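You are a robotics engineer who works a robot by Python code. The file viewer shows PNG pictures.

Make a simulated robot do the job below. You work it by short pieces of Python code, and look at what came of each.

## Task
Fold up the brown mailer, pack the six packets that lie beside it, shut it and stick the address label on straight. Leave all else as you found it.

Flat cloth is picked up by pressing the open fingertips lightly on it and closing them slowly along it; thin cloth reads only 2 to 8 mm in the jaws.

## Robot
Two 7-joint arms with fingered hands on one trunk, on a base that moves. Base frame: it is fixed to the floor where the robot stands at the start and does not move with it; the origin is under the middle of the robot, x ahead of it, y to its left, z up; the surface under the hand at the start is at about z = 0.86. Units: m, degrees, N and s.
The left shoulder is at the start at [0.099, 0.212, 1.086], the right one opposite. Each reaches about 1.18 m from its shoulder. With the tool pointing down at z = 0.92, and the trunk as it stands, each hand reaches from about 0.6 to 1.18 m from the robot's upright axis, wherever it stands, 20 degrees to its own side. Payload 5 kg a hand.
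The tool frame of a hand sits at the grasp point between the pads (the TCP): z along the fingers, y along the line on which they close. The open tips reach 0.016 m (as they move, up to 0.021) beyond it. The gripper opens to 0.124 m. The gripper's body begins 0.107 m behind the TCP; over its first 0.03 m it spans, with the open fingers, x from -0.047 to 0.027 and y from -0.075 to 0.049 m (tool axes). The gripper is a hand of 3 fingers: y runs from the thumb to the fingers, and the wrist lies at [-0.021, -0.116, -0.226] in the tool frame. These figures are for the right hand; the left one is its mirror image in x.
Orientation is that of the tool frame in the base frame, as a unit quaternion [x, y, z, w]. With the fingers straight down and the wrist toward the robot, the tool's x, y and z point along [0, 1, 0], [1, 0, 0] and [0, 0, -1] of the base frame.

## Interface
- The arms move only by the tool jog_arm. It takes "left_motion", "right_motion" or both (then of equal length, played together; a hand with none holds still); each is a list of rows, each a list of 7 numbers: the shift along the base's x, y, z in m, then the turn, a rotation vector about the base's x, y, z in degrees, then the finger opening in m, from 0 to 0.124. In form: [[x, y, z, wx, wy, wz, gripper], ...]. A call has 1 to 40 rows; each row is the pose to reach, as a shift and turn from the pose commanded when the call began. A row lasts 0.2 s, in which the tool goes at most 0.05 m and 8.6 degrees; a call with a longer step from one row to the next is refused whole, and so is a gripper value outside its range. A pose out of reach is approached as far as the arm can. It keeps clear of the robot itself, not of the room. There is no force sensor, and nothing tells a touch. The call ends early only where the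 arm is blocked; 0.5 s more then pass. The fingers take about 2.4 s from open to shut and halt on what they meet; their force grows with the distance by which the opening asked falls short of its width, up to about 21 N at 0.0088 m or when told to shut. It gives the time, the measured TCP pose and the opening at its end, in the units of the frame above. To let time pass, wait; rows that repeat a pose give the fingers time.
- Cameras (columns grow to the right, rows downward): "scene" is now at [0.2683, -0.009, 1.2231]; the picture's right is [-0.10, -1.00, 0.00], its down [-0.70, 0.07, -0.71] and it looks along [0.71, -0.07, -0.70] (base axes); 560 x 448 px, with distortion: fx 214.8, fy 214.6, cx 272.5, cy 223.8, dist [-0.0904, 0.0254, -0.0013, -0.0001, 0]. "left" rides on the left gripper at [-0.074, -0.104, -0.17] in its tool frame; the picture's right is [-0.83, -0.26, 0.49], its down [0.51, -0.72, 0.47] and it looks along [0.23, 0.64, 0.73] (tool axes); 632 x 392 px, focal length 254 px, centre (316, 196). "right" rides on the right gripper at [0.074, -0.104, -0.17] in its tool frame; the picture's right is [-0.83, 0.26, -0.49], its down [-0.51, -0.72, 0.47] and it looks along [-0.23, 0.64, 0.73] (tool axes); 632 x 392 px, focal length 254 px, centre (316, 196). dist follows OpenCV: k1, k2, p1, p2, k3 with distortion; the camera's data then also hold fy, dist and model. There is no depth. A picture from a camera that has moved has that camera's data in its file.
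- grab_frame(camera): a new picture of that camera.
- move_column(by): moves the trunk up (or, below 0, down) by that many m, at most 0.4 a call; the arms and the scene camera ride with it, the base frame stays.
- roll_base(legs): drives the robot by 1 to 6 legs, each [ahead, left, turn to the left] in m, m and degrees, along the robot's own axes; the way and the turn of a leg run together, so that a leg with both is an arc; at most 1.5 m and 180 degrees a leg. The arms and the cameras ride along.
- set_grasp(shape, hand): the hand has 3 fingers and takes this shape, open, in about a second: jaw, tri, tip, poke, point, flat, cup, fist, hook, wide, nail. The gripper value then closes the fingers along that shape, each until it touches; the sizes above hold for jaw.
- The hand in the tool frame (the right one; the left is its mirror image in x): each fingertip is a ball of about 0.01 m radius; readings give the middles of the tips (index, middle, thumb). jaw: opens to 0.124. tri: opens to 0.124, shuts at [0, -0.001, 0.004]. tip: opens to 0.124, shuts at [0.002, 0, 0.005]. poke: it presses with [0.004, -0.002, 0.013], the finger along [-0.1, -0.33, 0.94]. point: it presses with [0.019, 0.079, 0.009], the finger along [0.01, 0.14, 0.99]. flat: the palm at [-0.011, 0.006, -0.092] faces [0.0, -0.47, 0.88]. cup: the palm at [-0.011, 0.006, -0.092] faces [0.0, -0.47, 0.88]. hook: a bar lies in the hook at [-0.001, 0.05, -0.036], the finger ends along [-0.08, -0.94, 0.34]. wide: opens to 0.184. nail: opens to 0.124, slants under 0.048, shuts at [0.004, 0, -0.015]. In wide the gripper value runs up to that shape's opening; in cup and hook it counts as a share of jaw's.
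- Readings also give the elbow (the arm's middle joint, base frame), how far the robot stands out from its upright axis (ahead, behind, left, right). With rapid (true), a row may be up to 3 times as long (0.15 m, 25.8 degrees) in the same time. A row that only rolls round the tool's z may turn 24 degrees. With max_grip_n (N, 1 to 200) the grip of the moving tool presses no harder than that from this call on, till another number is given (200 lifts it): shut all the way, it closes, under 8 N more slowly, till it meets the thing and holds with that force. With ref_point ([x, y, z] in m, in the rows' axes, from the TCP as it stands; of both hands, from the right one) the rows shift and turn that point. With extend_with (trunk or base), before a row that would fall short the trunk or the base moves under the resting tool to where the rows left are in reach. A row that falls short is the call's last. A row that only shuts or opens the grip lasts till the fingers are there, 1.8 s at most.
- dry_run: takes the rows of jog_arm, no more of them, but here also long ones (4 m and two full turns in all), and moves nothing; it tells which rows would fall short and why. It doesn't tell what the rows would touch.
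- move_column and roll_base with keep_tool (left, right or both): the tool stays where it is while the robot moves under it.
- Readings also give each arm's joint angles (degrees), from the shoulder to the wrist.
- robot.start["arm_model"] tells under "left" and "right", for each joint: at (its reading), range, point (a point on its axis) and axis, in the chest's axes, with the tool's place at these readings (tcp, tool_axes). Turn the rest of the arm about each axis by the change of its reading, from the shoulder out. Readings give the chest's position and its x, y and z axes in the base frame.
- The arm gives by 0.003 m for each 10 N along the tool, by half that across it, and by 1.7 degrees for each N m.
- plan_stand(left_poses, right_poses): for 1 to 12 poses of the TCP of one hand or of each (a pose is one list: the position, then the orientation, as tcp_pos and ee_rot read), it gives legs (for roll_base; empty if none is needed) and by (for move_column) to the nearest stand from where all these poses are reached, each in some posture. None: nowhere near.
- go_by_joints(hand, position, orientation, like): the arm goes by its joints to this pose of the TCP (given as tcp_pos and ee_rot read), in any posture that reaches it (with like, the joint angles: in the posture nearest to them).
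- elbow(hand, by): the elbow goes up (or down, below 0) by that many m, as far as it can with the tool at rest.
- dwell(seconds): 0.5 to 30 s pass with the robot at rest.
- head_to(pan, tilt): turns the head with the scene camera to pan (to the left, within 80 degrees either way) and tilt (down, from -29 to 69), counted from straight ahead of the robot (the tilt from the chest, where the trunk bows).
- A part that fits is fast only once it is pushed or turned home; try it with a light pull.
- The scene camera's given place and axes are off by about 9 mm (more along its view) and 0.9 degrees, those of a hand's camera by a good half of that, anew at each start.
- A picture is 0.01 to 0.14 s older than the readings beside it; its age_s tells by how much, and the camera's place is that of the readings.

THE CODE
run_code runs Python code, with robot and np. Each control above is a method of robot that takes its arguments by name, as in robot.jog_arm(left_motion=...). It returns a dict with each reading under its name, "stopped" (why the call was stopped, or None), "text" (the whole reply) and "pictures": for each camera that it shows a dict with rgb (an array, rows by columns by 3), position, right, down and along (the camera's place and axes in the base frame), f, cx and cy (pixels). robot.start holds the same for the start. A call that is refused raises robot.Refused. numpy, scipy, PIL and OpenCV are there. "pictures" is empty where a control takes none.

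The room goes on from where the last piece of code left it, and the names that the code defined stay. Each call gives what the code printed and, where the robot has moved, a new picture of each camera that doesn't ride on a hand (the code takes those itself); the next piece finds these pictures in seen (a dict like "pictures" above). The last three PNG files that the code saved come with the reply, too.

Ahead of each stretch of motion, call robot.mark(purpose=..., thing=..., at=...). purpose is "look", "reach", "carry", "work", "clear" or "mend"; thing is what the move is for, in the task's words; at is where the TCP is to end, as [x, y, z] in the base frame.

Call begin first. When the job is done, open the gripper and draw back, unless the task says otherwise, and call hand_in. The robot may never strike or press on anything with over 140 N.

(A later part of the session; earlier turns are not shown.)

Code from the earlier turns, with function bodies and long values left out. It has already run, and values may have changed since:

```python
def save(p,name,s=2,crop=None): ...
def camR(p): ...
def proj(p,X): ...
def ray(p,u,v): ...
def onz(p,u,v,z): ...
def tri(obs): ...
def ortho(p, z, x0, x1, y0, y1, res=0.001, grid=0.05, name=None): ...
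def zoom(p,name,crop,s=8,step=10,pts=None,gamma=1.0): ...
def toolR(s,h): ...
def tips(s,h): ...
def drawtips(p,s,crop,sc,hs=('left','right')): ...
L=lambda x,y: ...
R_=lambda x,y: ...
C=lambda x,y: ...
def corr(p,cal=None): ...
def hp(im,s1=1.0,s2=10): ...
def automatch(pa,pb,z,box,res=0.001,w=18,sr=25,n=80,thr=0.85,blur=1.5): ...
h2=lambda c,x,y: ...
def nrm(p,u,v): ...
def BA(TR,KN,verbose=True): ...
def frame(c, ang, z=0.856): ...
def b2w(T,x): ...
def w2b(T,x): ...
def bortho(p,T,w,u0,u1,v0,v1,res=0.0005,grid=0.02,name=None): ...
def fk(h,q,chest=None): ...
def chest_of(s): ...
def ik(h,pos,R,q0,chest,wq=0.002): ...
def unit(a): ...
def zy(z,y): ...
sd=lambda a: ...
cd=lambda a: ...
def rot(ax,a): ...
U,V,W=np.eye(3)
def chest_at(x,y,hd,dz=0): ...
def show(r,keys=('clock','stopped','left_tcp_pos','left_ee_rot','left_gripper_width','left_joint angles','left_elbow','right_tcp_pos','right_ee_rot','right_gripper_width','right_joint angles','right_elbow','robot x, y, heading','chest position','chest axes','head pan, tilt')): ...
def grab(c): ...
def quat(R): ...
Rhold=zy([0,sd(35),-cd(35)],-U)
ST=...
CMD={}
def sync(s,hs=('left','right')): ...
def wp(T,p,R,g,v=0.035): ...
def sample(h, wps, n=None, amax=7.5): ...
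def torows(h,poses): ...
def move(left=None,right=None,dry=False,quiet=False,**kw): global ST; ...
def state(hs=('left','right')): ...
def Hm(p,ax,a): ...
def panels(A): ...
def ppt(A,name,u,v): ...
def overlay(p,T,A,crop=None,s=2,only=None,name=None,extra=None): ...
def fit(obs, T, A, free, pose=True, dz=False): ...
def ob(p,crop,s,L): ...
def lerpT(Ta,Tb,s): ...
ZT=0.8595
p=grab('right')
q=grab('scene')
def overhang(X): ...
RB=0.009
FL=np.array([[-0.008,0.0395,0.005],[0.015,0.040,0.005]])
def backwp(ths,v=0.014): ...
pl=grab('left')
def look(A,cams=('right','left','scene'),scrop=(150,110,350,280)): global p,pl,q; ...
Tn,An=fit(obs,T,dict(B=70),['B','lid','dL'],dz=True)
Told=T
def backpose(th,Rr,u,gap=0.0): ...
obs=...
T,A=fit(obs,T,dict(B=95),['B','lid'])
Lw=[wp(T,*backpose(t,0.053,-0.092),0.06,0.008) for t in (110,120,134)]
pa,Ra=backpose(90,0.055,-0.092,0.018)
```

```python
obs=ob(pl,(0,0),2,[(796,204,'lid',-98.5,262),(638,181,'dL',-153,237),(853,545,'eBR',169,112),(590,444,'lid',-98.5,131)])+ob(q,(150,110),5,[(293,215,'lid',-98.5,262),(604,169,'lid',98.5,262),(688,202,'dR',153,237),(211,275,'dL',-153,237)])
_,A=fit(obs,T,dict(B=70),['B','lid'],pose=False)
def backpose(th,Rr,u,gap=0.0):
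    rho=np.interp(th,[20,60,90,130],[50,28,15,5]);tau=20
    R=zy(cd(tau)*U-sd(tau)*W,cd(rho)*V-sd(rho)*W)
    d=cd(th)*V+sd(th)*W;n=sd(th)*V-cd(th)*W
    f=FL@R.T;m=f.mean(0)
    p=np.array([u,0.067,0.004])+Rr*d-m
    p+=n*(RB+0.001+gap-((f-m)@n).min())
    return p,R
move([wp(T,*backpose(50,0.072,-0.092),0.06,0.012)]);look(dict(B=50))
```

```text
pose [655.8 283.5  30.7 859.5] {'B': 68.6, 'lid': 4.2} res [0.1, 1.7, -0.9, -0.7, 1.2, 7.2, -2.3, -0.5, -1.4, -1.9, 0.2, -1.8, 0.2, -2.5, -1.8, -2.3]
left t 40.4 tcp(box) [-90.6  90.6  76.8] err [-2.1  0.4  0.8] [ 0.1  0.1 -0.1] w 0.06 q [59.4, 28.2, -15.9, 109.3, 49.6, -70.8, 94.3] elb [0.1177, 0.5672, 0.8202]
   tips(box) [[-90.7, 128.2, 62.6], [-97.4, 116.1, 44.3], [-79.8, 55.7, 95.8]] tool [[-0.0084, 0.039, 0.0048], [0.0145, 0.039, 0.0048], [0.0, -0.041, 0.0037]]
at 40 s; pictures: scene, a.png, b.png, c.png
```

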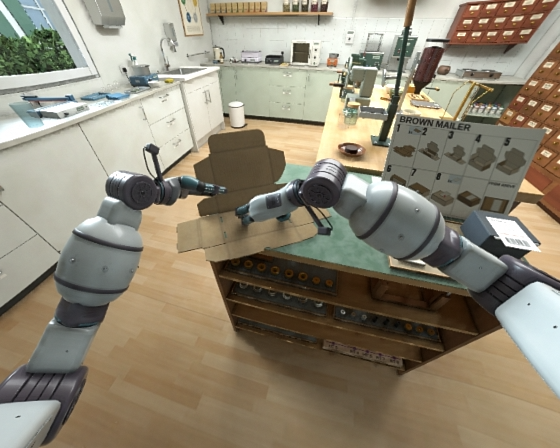

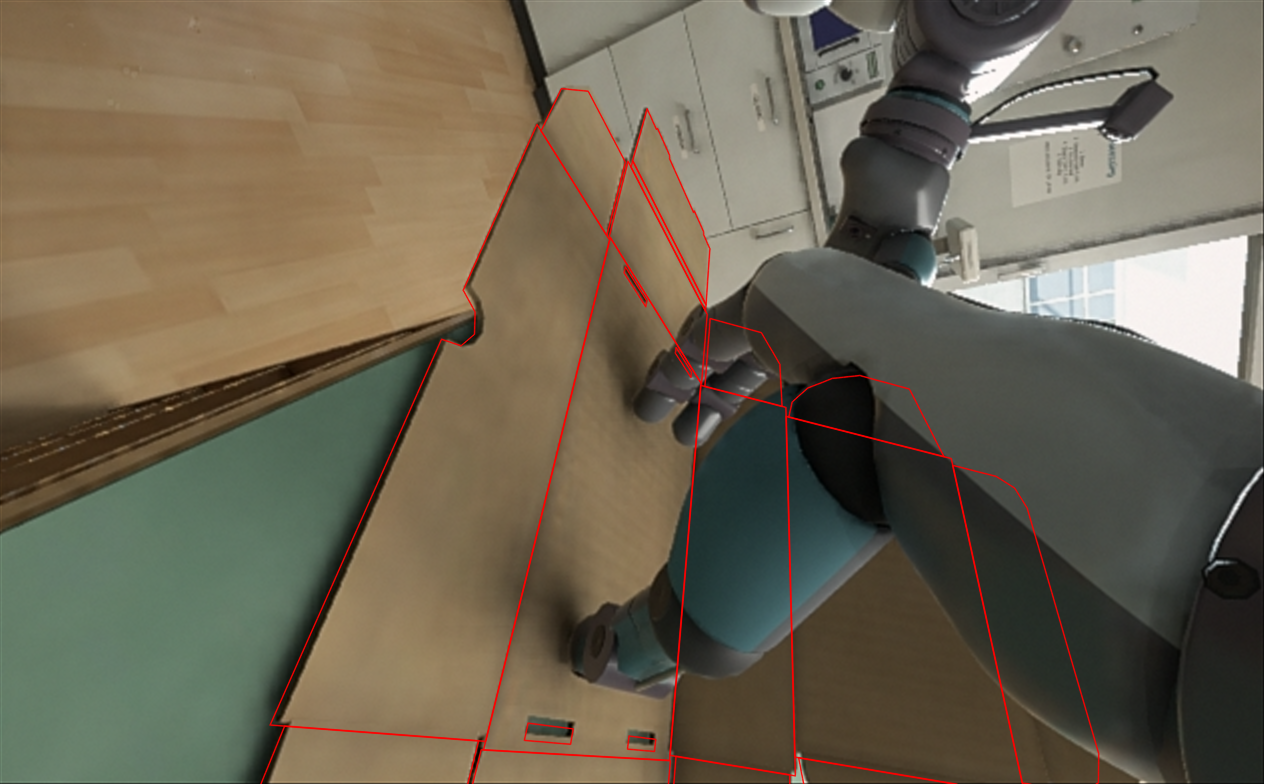

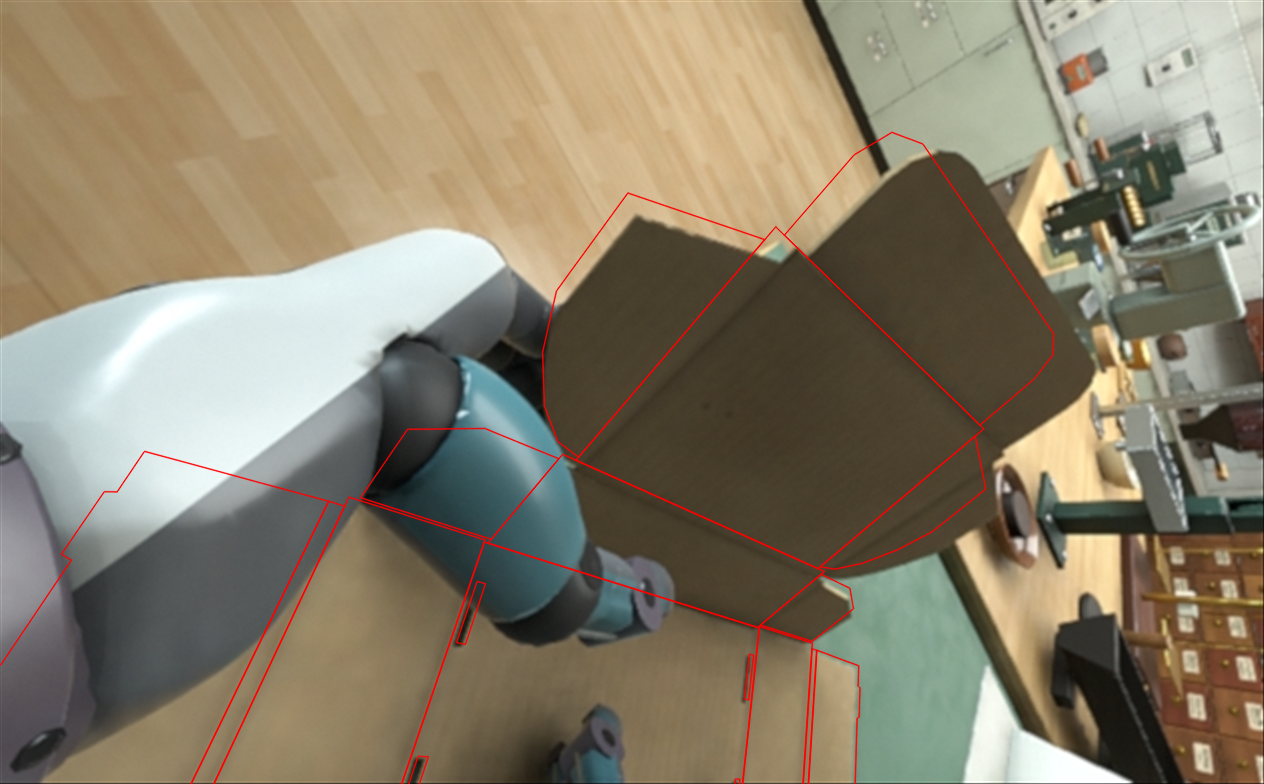

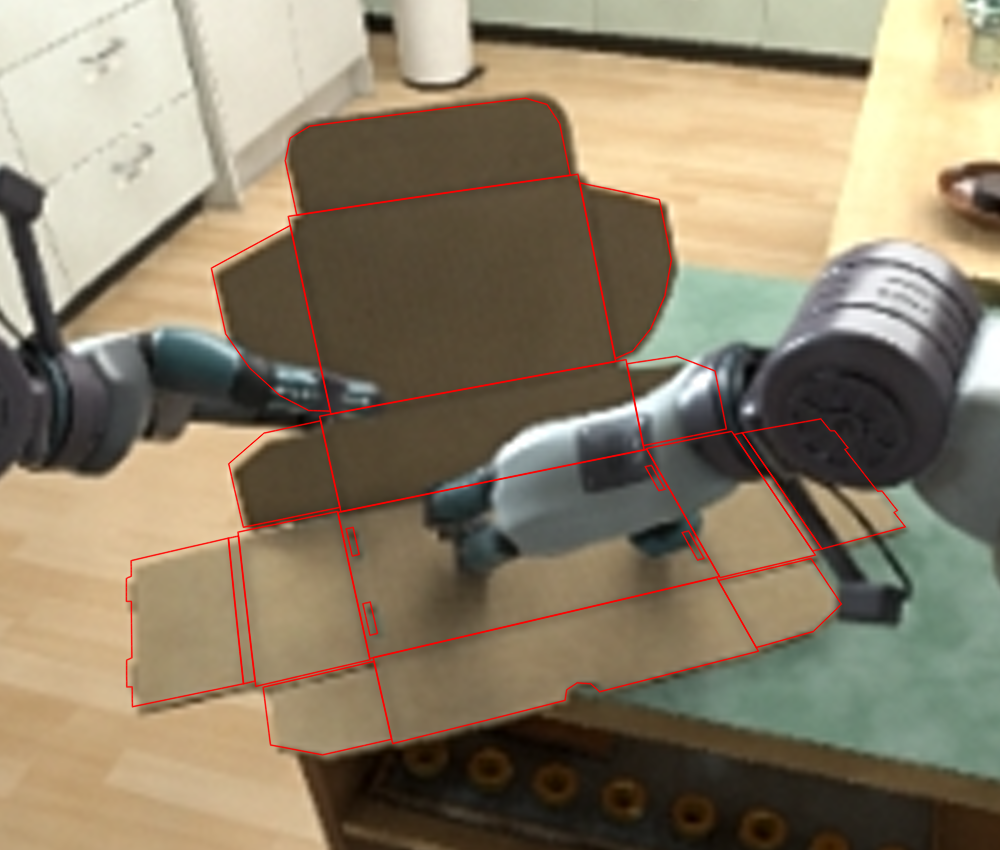

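```python
obs=ob(pl,(0,0),2,[(798,249,'lid',-98.5,262),(636,216,'dL',-153,237),(851,601,'eBR',169,112),(577,467,'lid',-98.5,131),(1004,452,'lid',98.5,262)])
_,A=fit(obs,T,dict(B=50),['B','lid'],pose=False)
print(w2b(T,tips(ST,'left')))
zoom(pl,'a.png',(220,100,380,300),6,gamma=0.5);zoom(q,'b.png',(170,160,260,230),12,gamma=0.6);
```

```text
pose [655.8 283.5  30.7 859.5] {'B': 48.0, 'lid': 12.0} res [-0.1, -0.8, -0.3, -3.9, 0.4, 2.7, -1.2, -5.2, 2.9, 0.7]
[[-0.09069979  0.12815043  0.06255457]
 [-0.09740161  0.11609032  0.04427755]
 [-0.07977955  0.05572089  0.09581836]]
at 40 s; pictures: a.png, b.png
```

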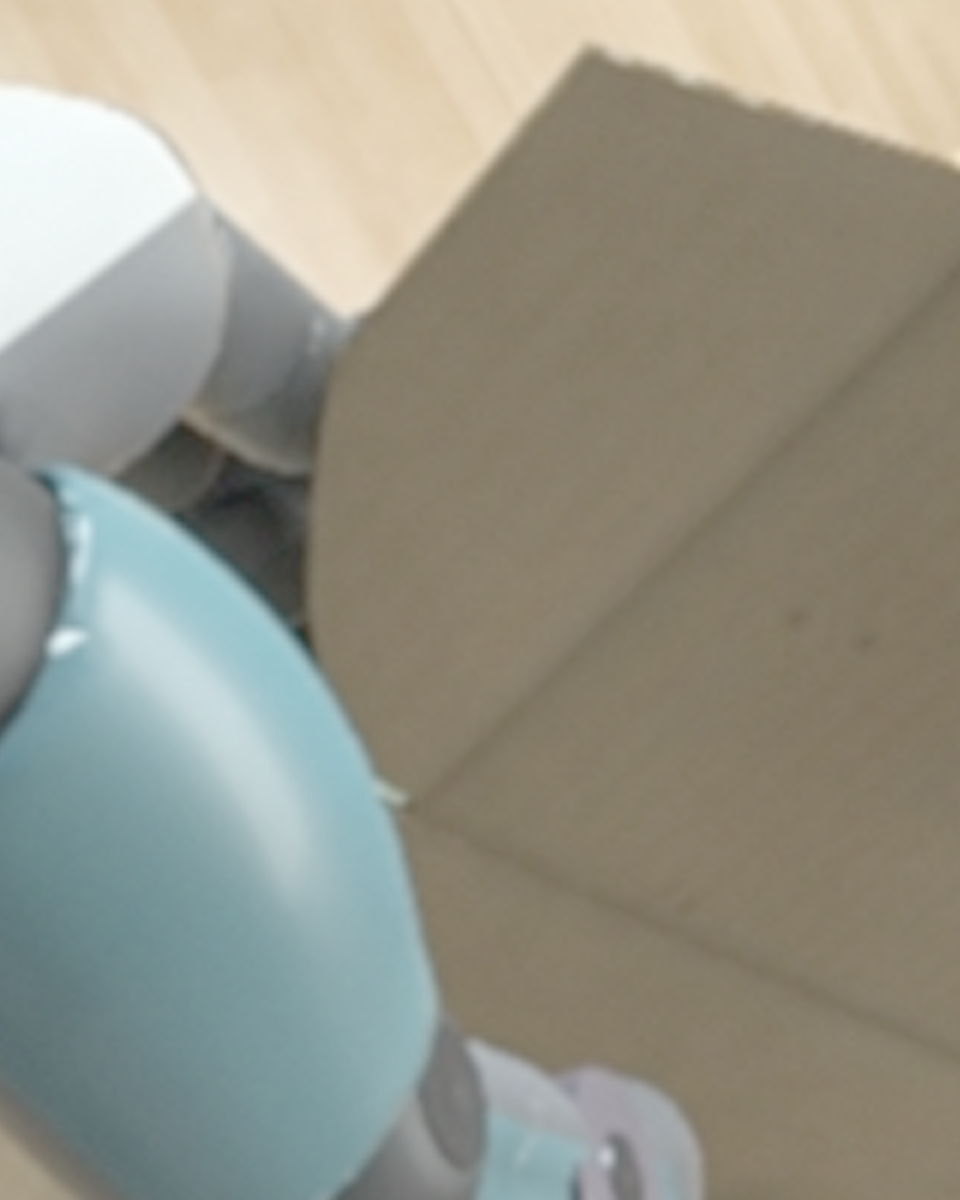

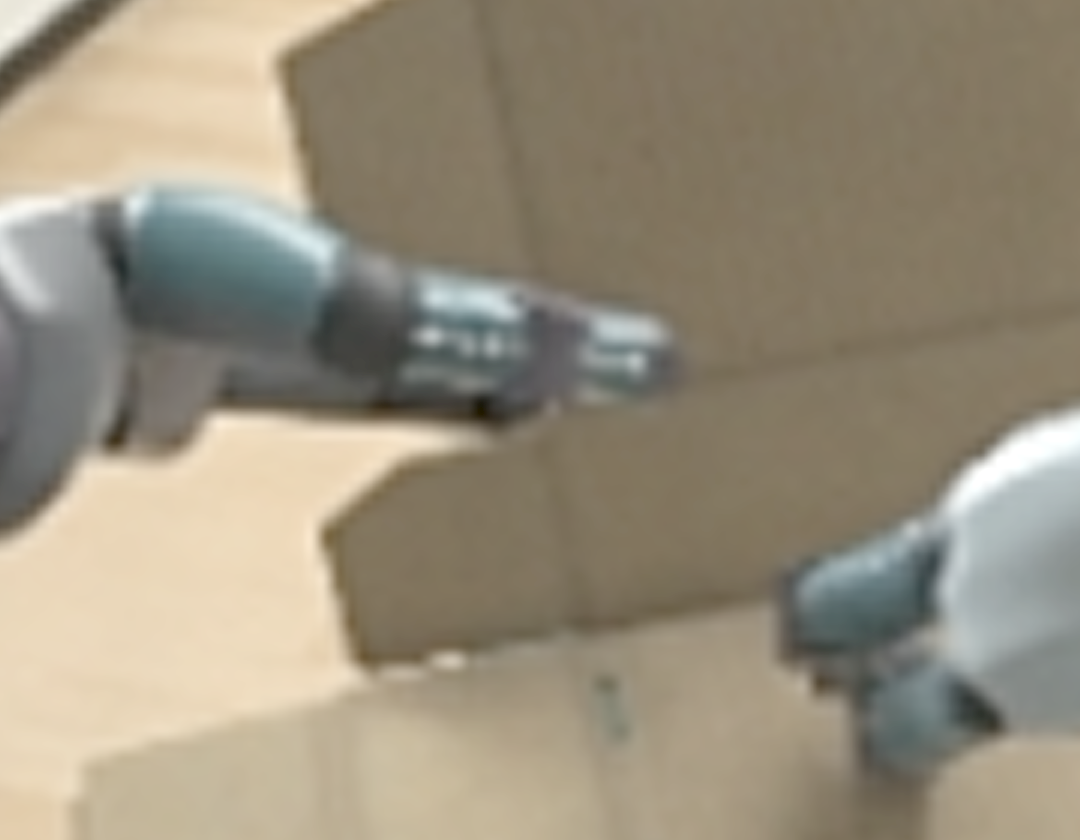

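```python
move([wp(T,*backpose(28,0.095,-0.105),0.06,0.012)]);look(dict(B=30),cams=('left','scene'))
```

```text
left t 41.7 tcp(box) [-99.9 129.4  68.2] err [-0.5 -1.5  1.5] [-0.1 -0.  -0.1] w 0.06 q [64.7, 26.8, -15.9, 101.3, 52.3, -77.9, 99.6] elb [0.1545, 0.5648, 0.8391]
   tips(box) [[-102.5, 163.3, 46.8], [-109.6, 147.0, 31.5], [-86.8, 99.8, 93.7]] tool [[-0.0084, 0.039, 0.0048], [0.015, 0.0389, 0.0034], [0.0, -0.041, 0.0037]]
at 42 s; pictures: scene, b.png, c.png
```

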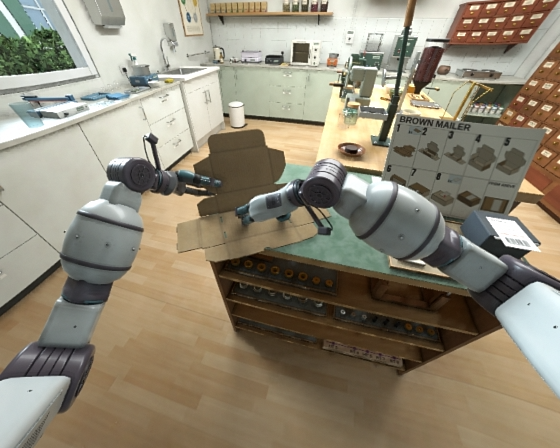

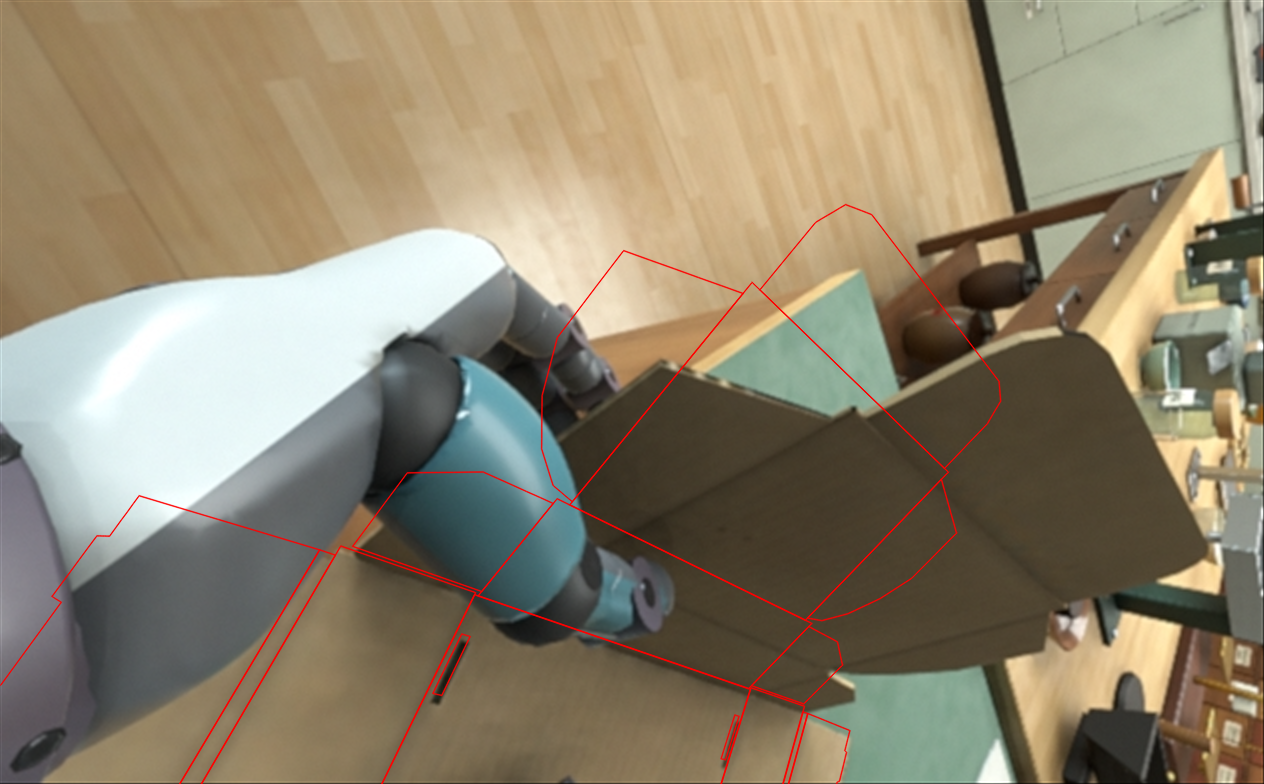

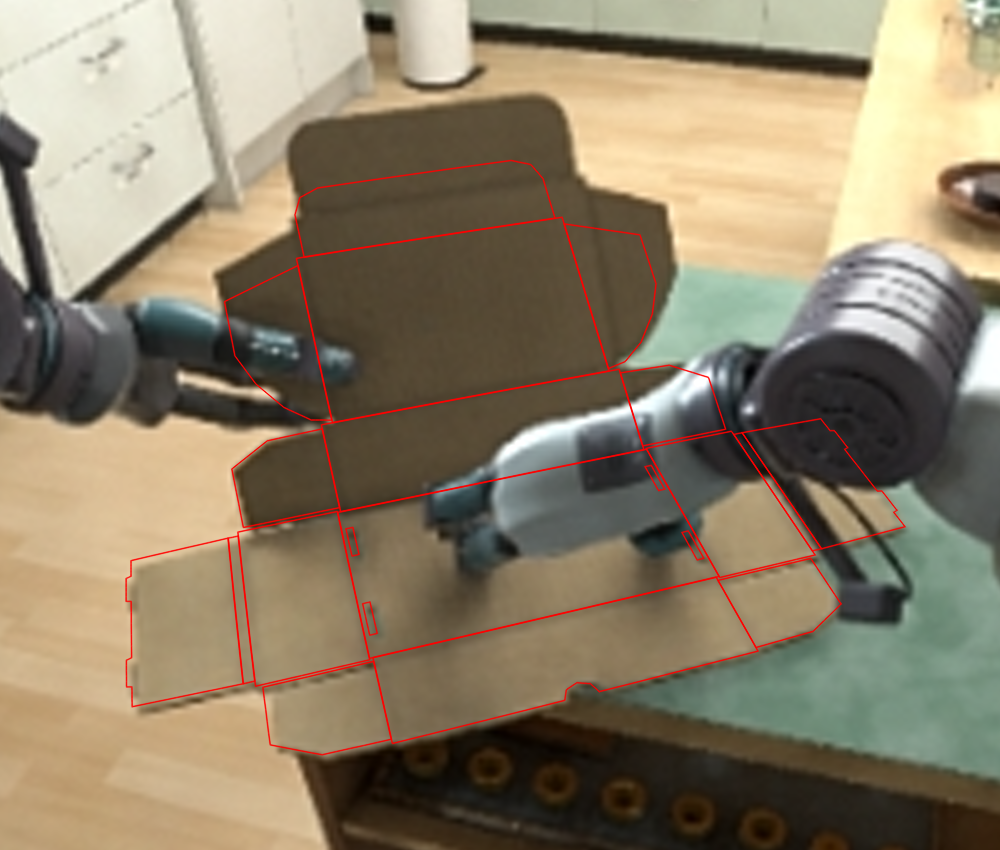

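```python
obs=ob(pl,(0,0),2,[(856,407,'lid',-98.5,262),(664,360,'dL',-153,237),(855,687,'eBR',169,112),(1046,621,'dR',153,237),(640,526,'lid',-98.5,131)])
_,A=fit(obs,T,dict(B=50),['B','lid'],pose=False)
Rw_=rot(U,1.9)@zy([-sd(25),0,-cd(25)],V)
iR=np.array([0.008,0.05,0.005])
pw=np.array([0.197,0.048,0.009])-Rw_@iR;print(pw,pw+Rw_@[0,-0.051,0.0035])
TH=np.array([0,-0.072,0.002])
def thumbB(th,Rr=0.055,u=-0.088,gap=0.0):
    tau=np.interp(th,[50,90,130,175],[12,22,35,45])
    R=zy(cd(tau)*U-sd(tau)*W,V)
    d=cd(th)*V+sd(th)*W;n=sd(th)*V-cd(th)*W
    return np.array([u,0.067,0.004])+Rr*d+n*(0.012+gap)-R@TH,R
p0,R0=thumbB(50,0.06,-0.088,0.006)
pc_=w2b(T,CMD['left'][0]);Rc=T[:3,:3].T@CMD['left'][1]
Lw=[wp(T,pc_+[-0.085,0,0.01],Rc,0.07),wp(T,p0+[-0.115,0,0.03],R0,0.124),wp(T,p0+[-0.05,0,0.012],R0,0.124),wp(T,p0,R0,0.124,0.025)]
pr_=w2b(T,CMD['right'][0]);Rr_=T[:3,:3].T@CMD['right'][1]
Rw=[wp(T,pr_+[0.005,-0.005,0.03],Rr_,0.09,0.02),wp(T,pw+[0,-0.01,0.035],Rw_,0.08),wp(T,pw+[0,0,0.012],Rw_,0.08,0.015),wp(T,pw,Rw_,0.08,0.005)]
move(Lw+[wp(T,*thumbB(t),0.124) for t in range(60,180,15)],Rw,dry=True);
```

```text
pose [655.8 283.5  30.7 859.5] {'B': 49.3, 'lid': 11.0} res [-2.2, 0.5, -2.8, -4.0, -0.9, -0.7, -0.2, 11.2, -33.4, 6.7]
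[ 0.20636355 -0.00201066  0.0084922 ] [ 0.20488439 -0.05287745  0.00363095]
19 rows: every row is in reach
left fingertips at the last pose, as now bent (base frame): [[0.724, 0.418, 0.893], [0.716, 0.431, 0.877], [0.652, 0.383, 0.889]]
right fingertips at the last pose, as now bent (base frame): [[0.802, 0.14, 0.869], [0.813, 0.122, 0.859], [0.711, 0.076, 0.864]]
at 42 s; pictures: scene
```

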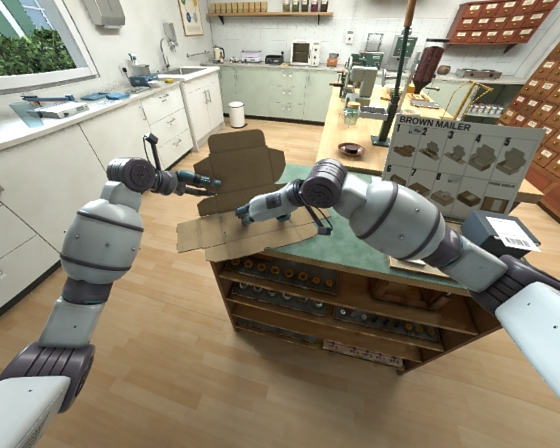

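```python
Rw_=rot(U,3.9)@zy([-sd(25),0,-cd(25)],V)
mR=np.array([-0.0155,0.05,0.005])
pw=np.array([0.205,0.048,0.0085])-Rw_@mR;print(pw,pw+Rw_@[0,-0.051,0.0035],pw+Rw_@iR)
Rw=[wp(T,pr_+[0.005,-0.005,0.03],Rr_,0.09,0.02),wp(T,pw+[0,-0.01,0.035],Rw_,0.08),wp(T,pw+[0,0,0.012],Rw_,0.08,0.015),wp(T,pw,Rw_,0.08,0.005)]
robot.mark(purpose='reach',thing='brown mailer',at=b2w(T,p0).round(3).tolist())
move(Lw,Rw);A=dict(B=50,lid=9);look(A)
```

```text
[ 0.19306532 -0.00263797  0.01615569] [ 0.19158616 -0.05330412  0.00952218] [0.18370177 0.0473245  0.01840853]
left t 46.0 tcp(box) [-90.9 190.   38.7] err [-0.9 -1.4 -0.1] [-0.1  0.1 -0. ] w 0.1187 q [58.5, 19.6, -9.1, 87.0, 71.1, -43.7, 38.2] elb [0.1481, 0.5052, 0.7917]
   tips(box) [[-84.1, 261.1, 47.0], [-89.6, 261.8, 22.0], [-89.0, 117.1, 38.7]] tool [[-0.0097, 0.0711, 0.0048], [0.0159, 0.0719, 0.0047], [-0.0002, -0.0729, 0.0019]]
right t 46.0 tcp(box) [193.5  -2.4  23.7] err [0.4 0.3 7.5] [-0.2  0.3  0.4] w 0.0795 q [70.5, 47.7, -33.8, 104.1, 66.1, -62.4, 29.4] elb [0.425, -0.3692, 0.9412]
   tips(box) [[183.4, 46.6, 26.0], [204.8, 47.9, 15.3], [190.9, -52.2, 17.8]] tool [[0.0084, 0.0491, 0.0049], [-0.0155, 0.0495, 0.0055], [0.0015, -0.0501, 0.0036]]
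at 46 s; pictures: scene, a.png, b.png, c.png
```

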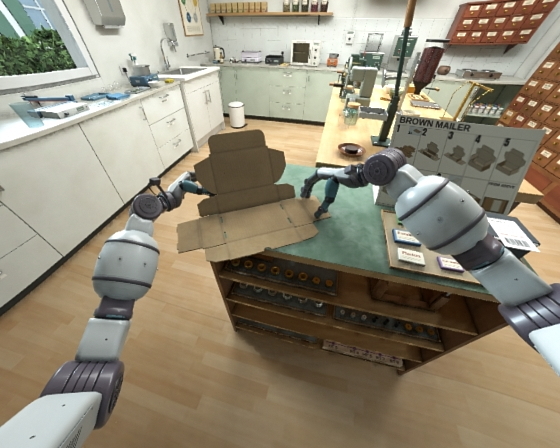

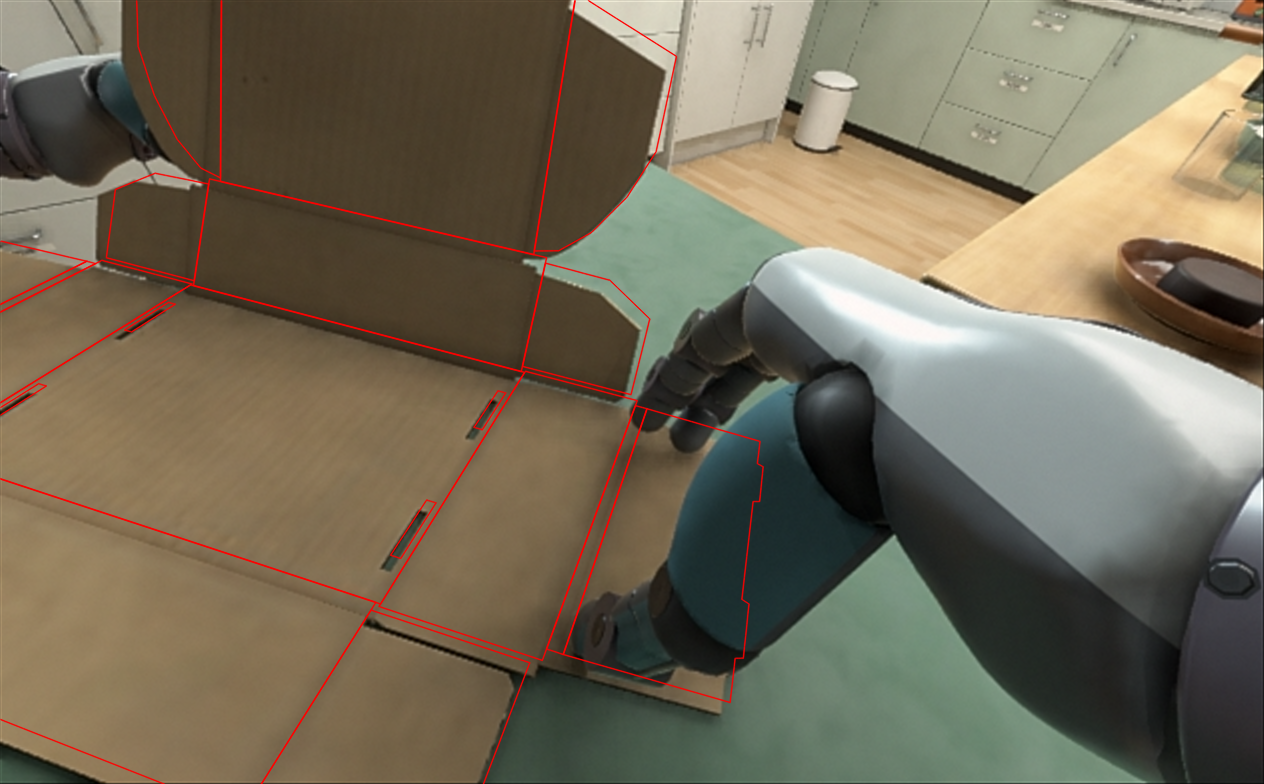

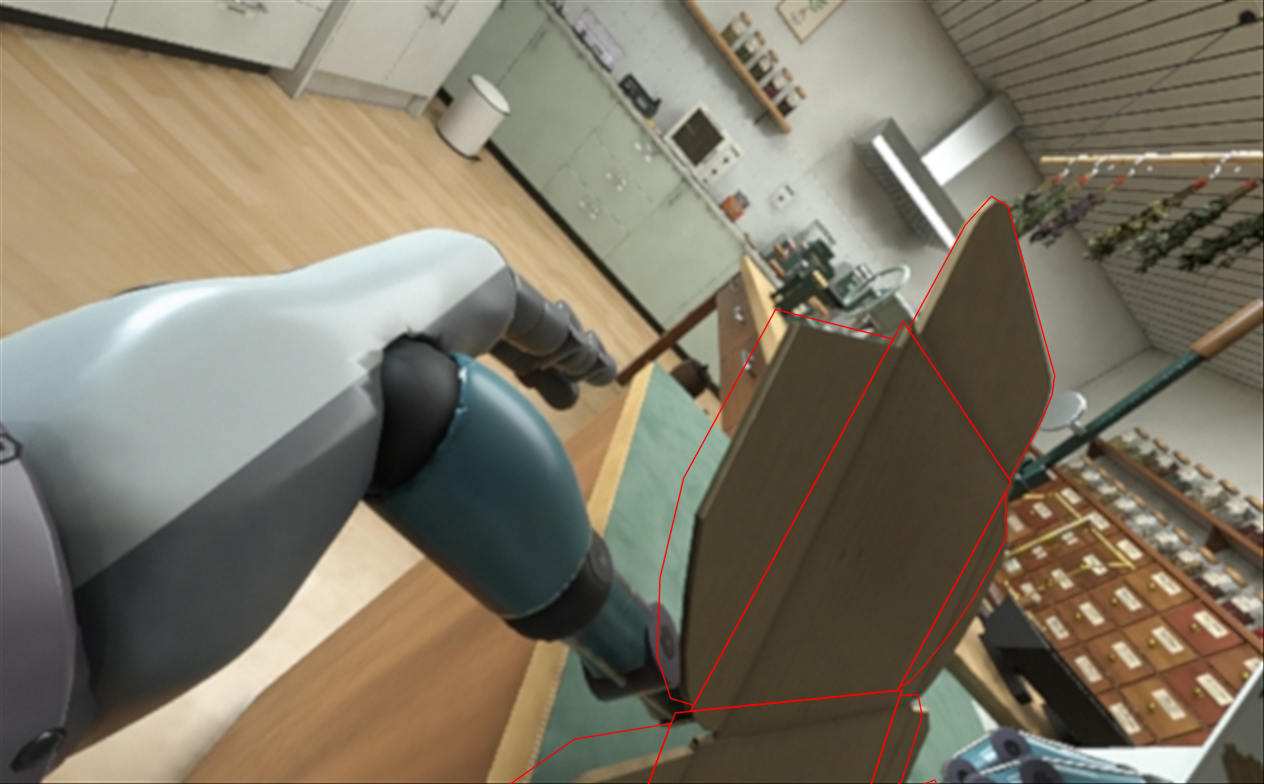

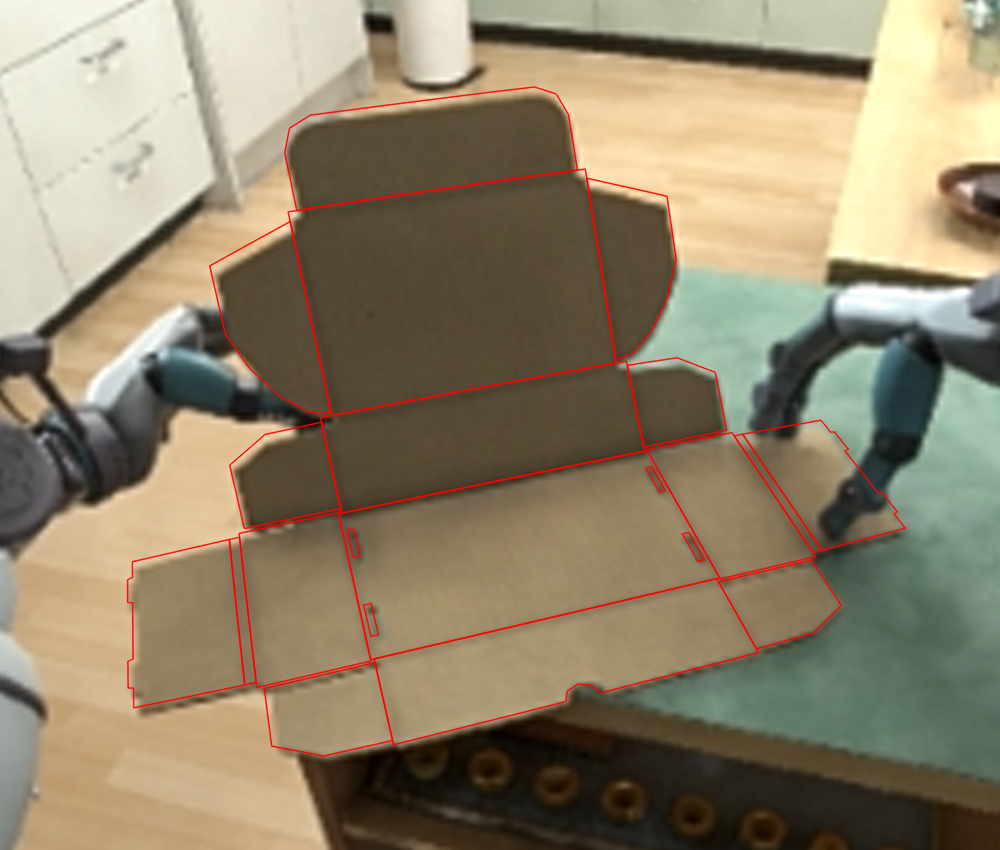

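```python
VIEWS=[p,pl,q]
robot.mark(purpose='work',thing='brown mailer',at=b2w(T,thumbB(175)[0]).round(3).tolist())
move([wp(T,*thumbB(t,0.057),0.124,0.01) for t in (60,75,90,105,118)]);A=dict(B=116,lid=9);look(A)
```

```text
left t 48.2 tcp(box) [-90.8 122.3  59.3] err [-1.  -0.5 -1.7] [ 0.3 -0.  -0.2] w 0.1156 q [58.2, 25.9, -14.0, 103.6, 50.4, -57.6, 55.6] elb [0.1221, 0.5465, 0.8119]
   tips(box) [[-81.3, 193.3, 65.5], [-94.7, 194.1, 44.1], [-88.8, 50.7, 58.8]] tool [[-0.0097, 0.0711, 0.0048], [0.0155, 0.0717, 0.0044], [-0.0011, -0.0716, 0.002]]
at 52 s; pictures: scene, a.png, b.png, c.png
```

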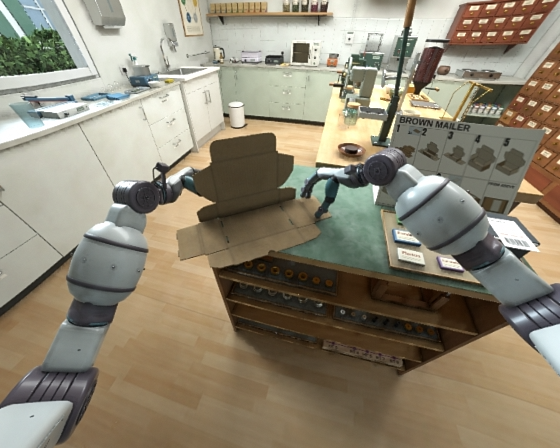

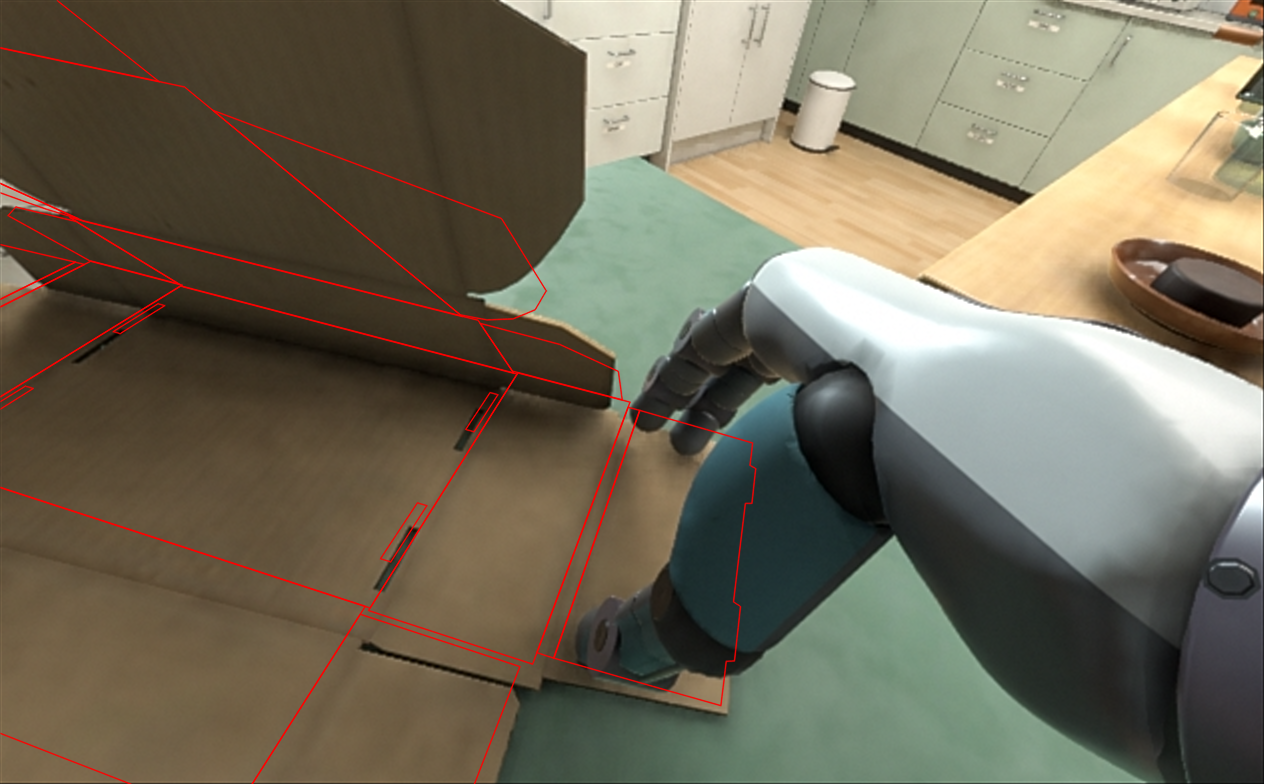

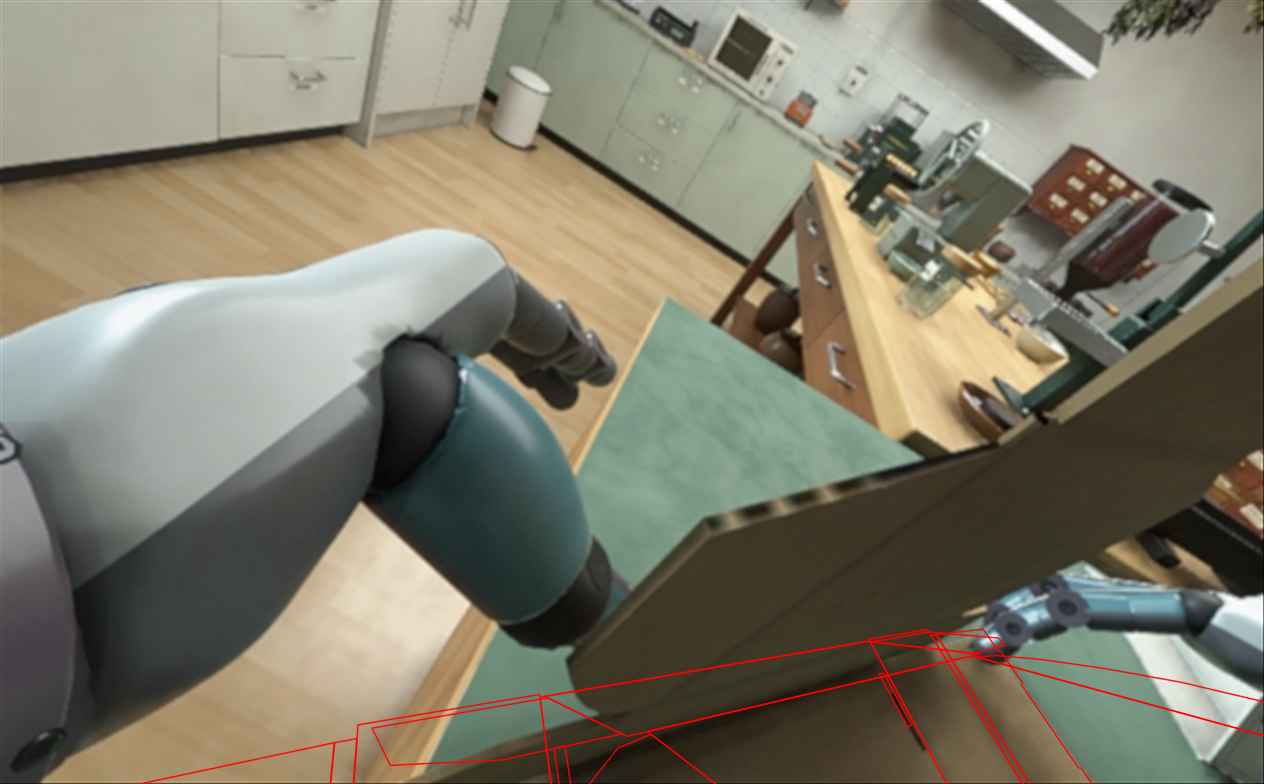

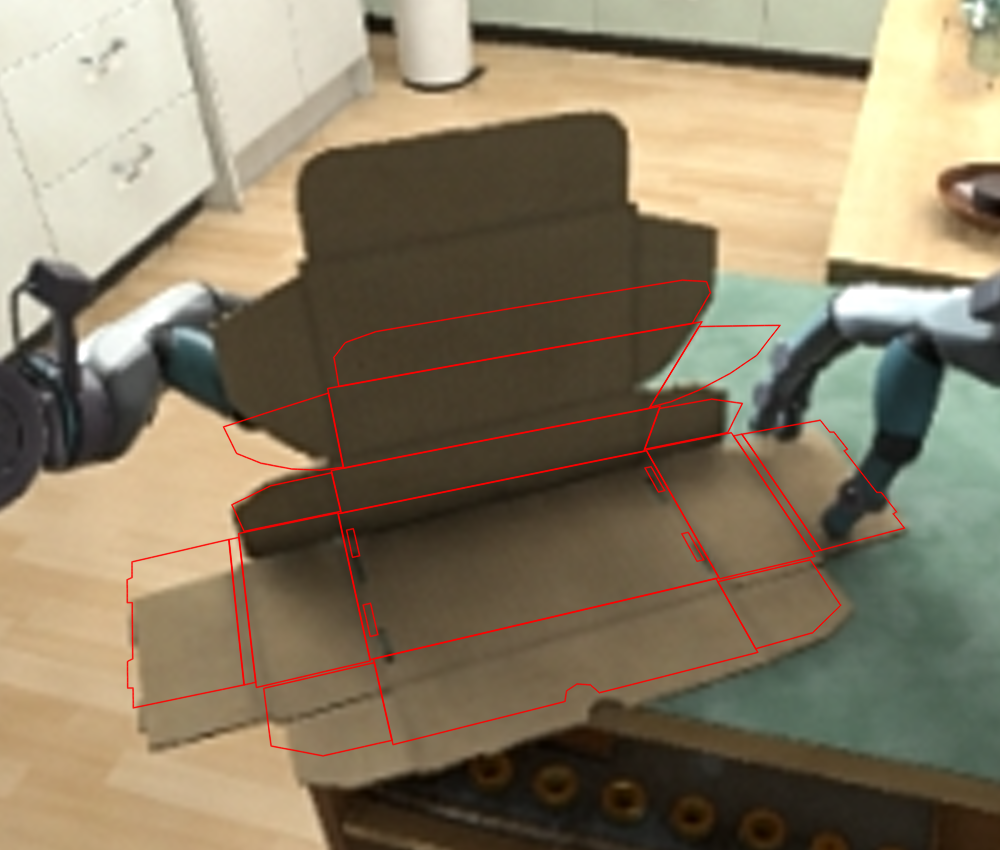

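```python
obs=ob(p,(0,0),2,[(396,559,'base',102.75,-35.5),(470,428,'base',102.75,35.5),(97,346,'base',-102.75,35.5),(728,712,'iR',241,-62),(364,645,'base',107,-68),(587,54,'dR',153,237),(614,352,'eBR',169,112),(470,294,'lid',98.5,131)])+ob(q,(150,110),5,[(150,748,'iL',-241,-62),(386,645,'base',-102.75,-35.5),(604,701,'F',0,-121),(300,262,'lid',-98.5,262),(637,205,'lid',98.5,262),(233,508,'eBL',-169,112)])
T,A=fit(obs,T,dict(B=95,lid=9,dR=6),['B','lid','dR'],dz=True);T[2,3]=ZT
print(w2b(T,tips(ST,'left')).round(3))
for n,pt in dict(baseFL=(-.108,-.067),baseFR=(.108,-.067),baseBL=(-.108,.067)).items(): print(n,overhang(b2w(T,[*pt,0])))
def thumbB(th,Rr=0.055,u=-0.085,gap=0.0,tau=None):
    tau=tau or np.interp(th,[50,90,130,175],[12,30,40,45])
    R=zy(cd(tau)*U-sd(tau)*W,V)
    d=cd(th)*V+sd(th)*W;n=sd(th)*V-cd(th)*W
    return np.array([u,0.067,0.004])+Rr*d+n*(0.012+gap)-R@TH,R
Lw=[wp(T,*thumbB(t,r_,-0.078),0.124,0.009) for t,r_ in [(96,0.092),(110,0.092),(122,0.09),(135,0.088)]]
move(Lw);A=dict(B=128,lid=28);look(A)
```

```text
pose [641.7 274.5  34.5 855.3] {'B': 93.1, 'lid': -2.1, 'dR': 8.1} res [1.3, -0.3, 0.0, 0.7, 1.9, 1.3, 0.3, 1.2, 0.1, -1.0, -0.6, -7.1, 1.2, 0.3, -0.8, -0.9, -0.9, 1.3, -0.7, 1.1, -0.9, 1.1, -1.0, 1.9, 0.9, 0.4, -1.2, 1.6]
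[[-0.068  0.215  0.066]
 [-0.081  0.216  0.044]
 [-0.085  0.073  0.059]]
baseFL (-117, 28)
baseFR (-289, -101)
baseBL (-36, -79)
left t 56.2 tcp(box) [-79.1  85.4  74.7] err [ 0.4  0.2 -1.3] [-0.   0.1  0.3] w 0.111 q [57.7, 27.4, -17.3, 116.0, 37.0, -70.0, 67.7] elb [0.1109, 0.5531, 0.8108]
   tips(box) [[-69.5, 156.6, 78.9], [-86.2, 157.1, 60.0], [-75.3, 21.5, 73.6]] tool [[-0.0097, 0.0711, 0.0048], [0.0155, 0.0717, 0.0044], [-0.0014, -0.064, 0.0034]]
at 59 s; pictures: scene, a.png, b.png, c.png
```

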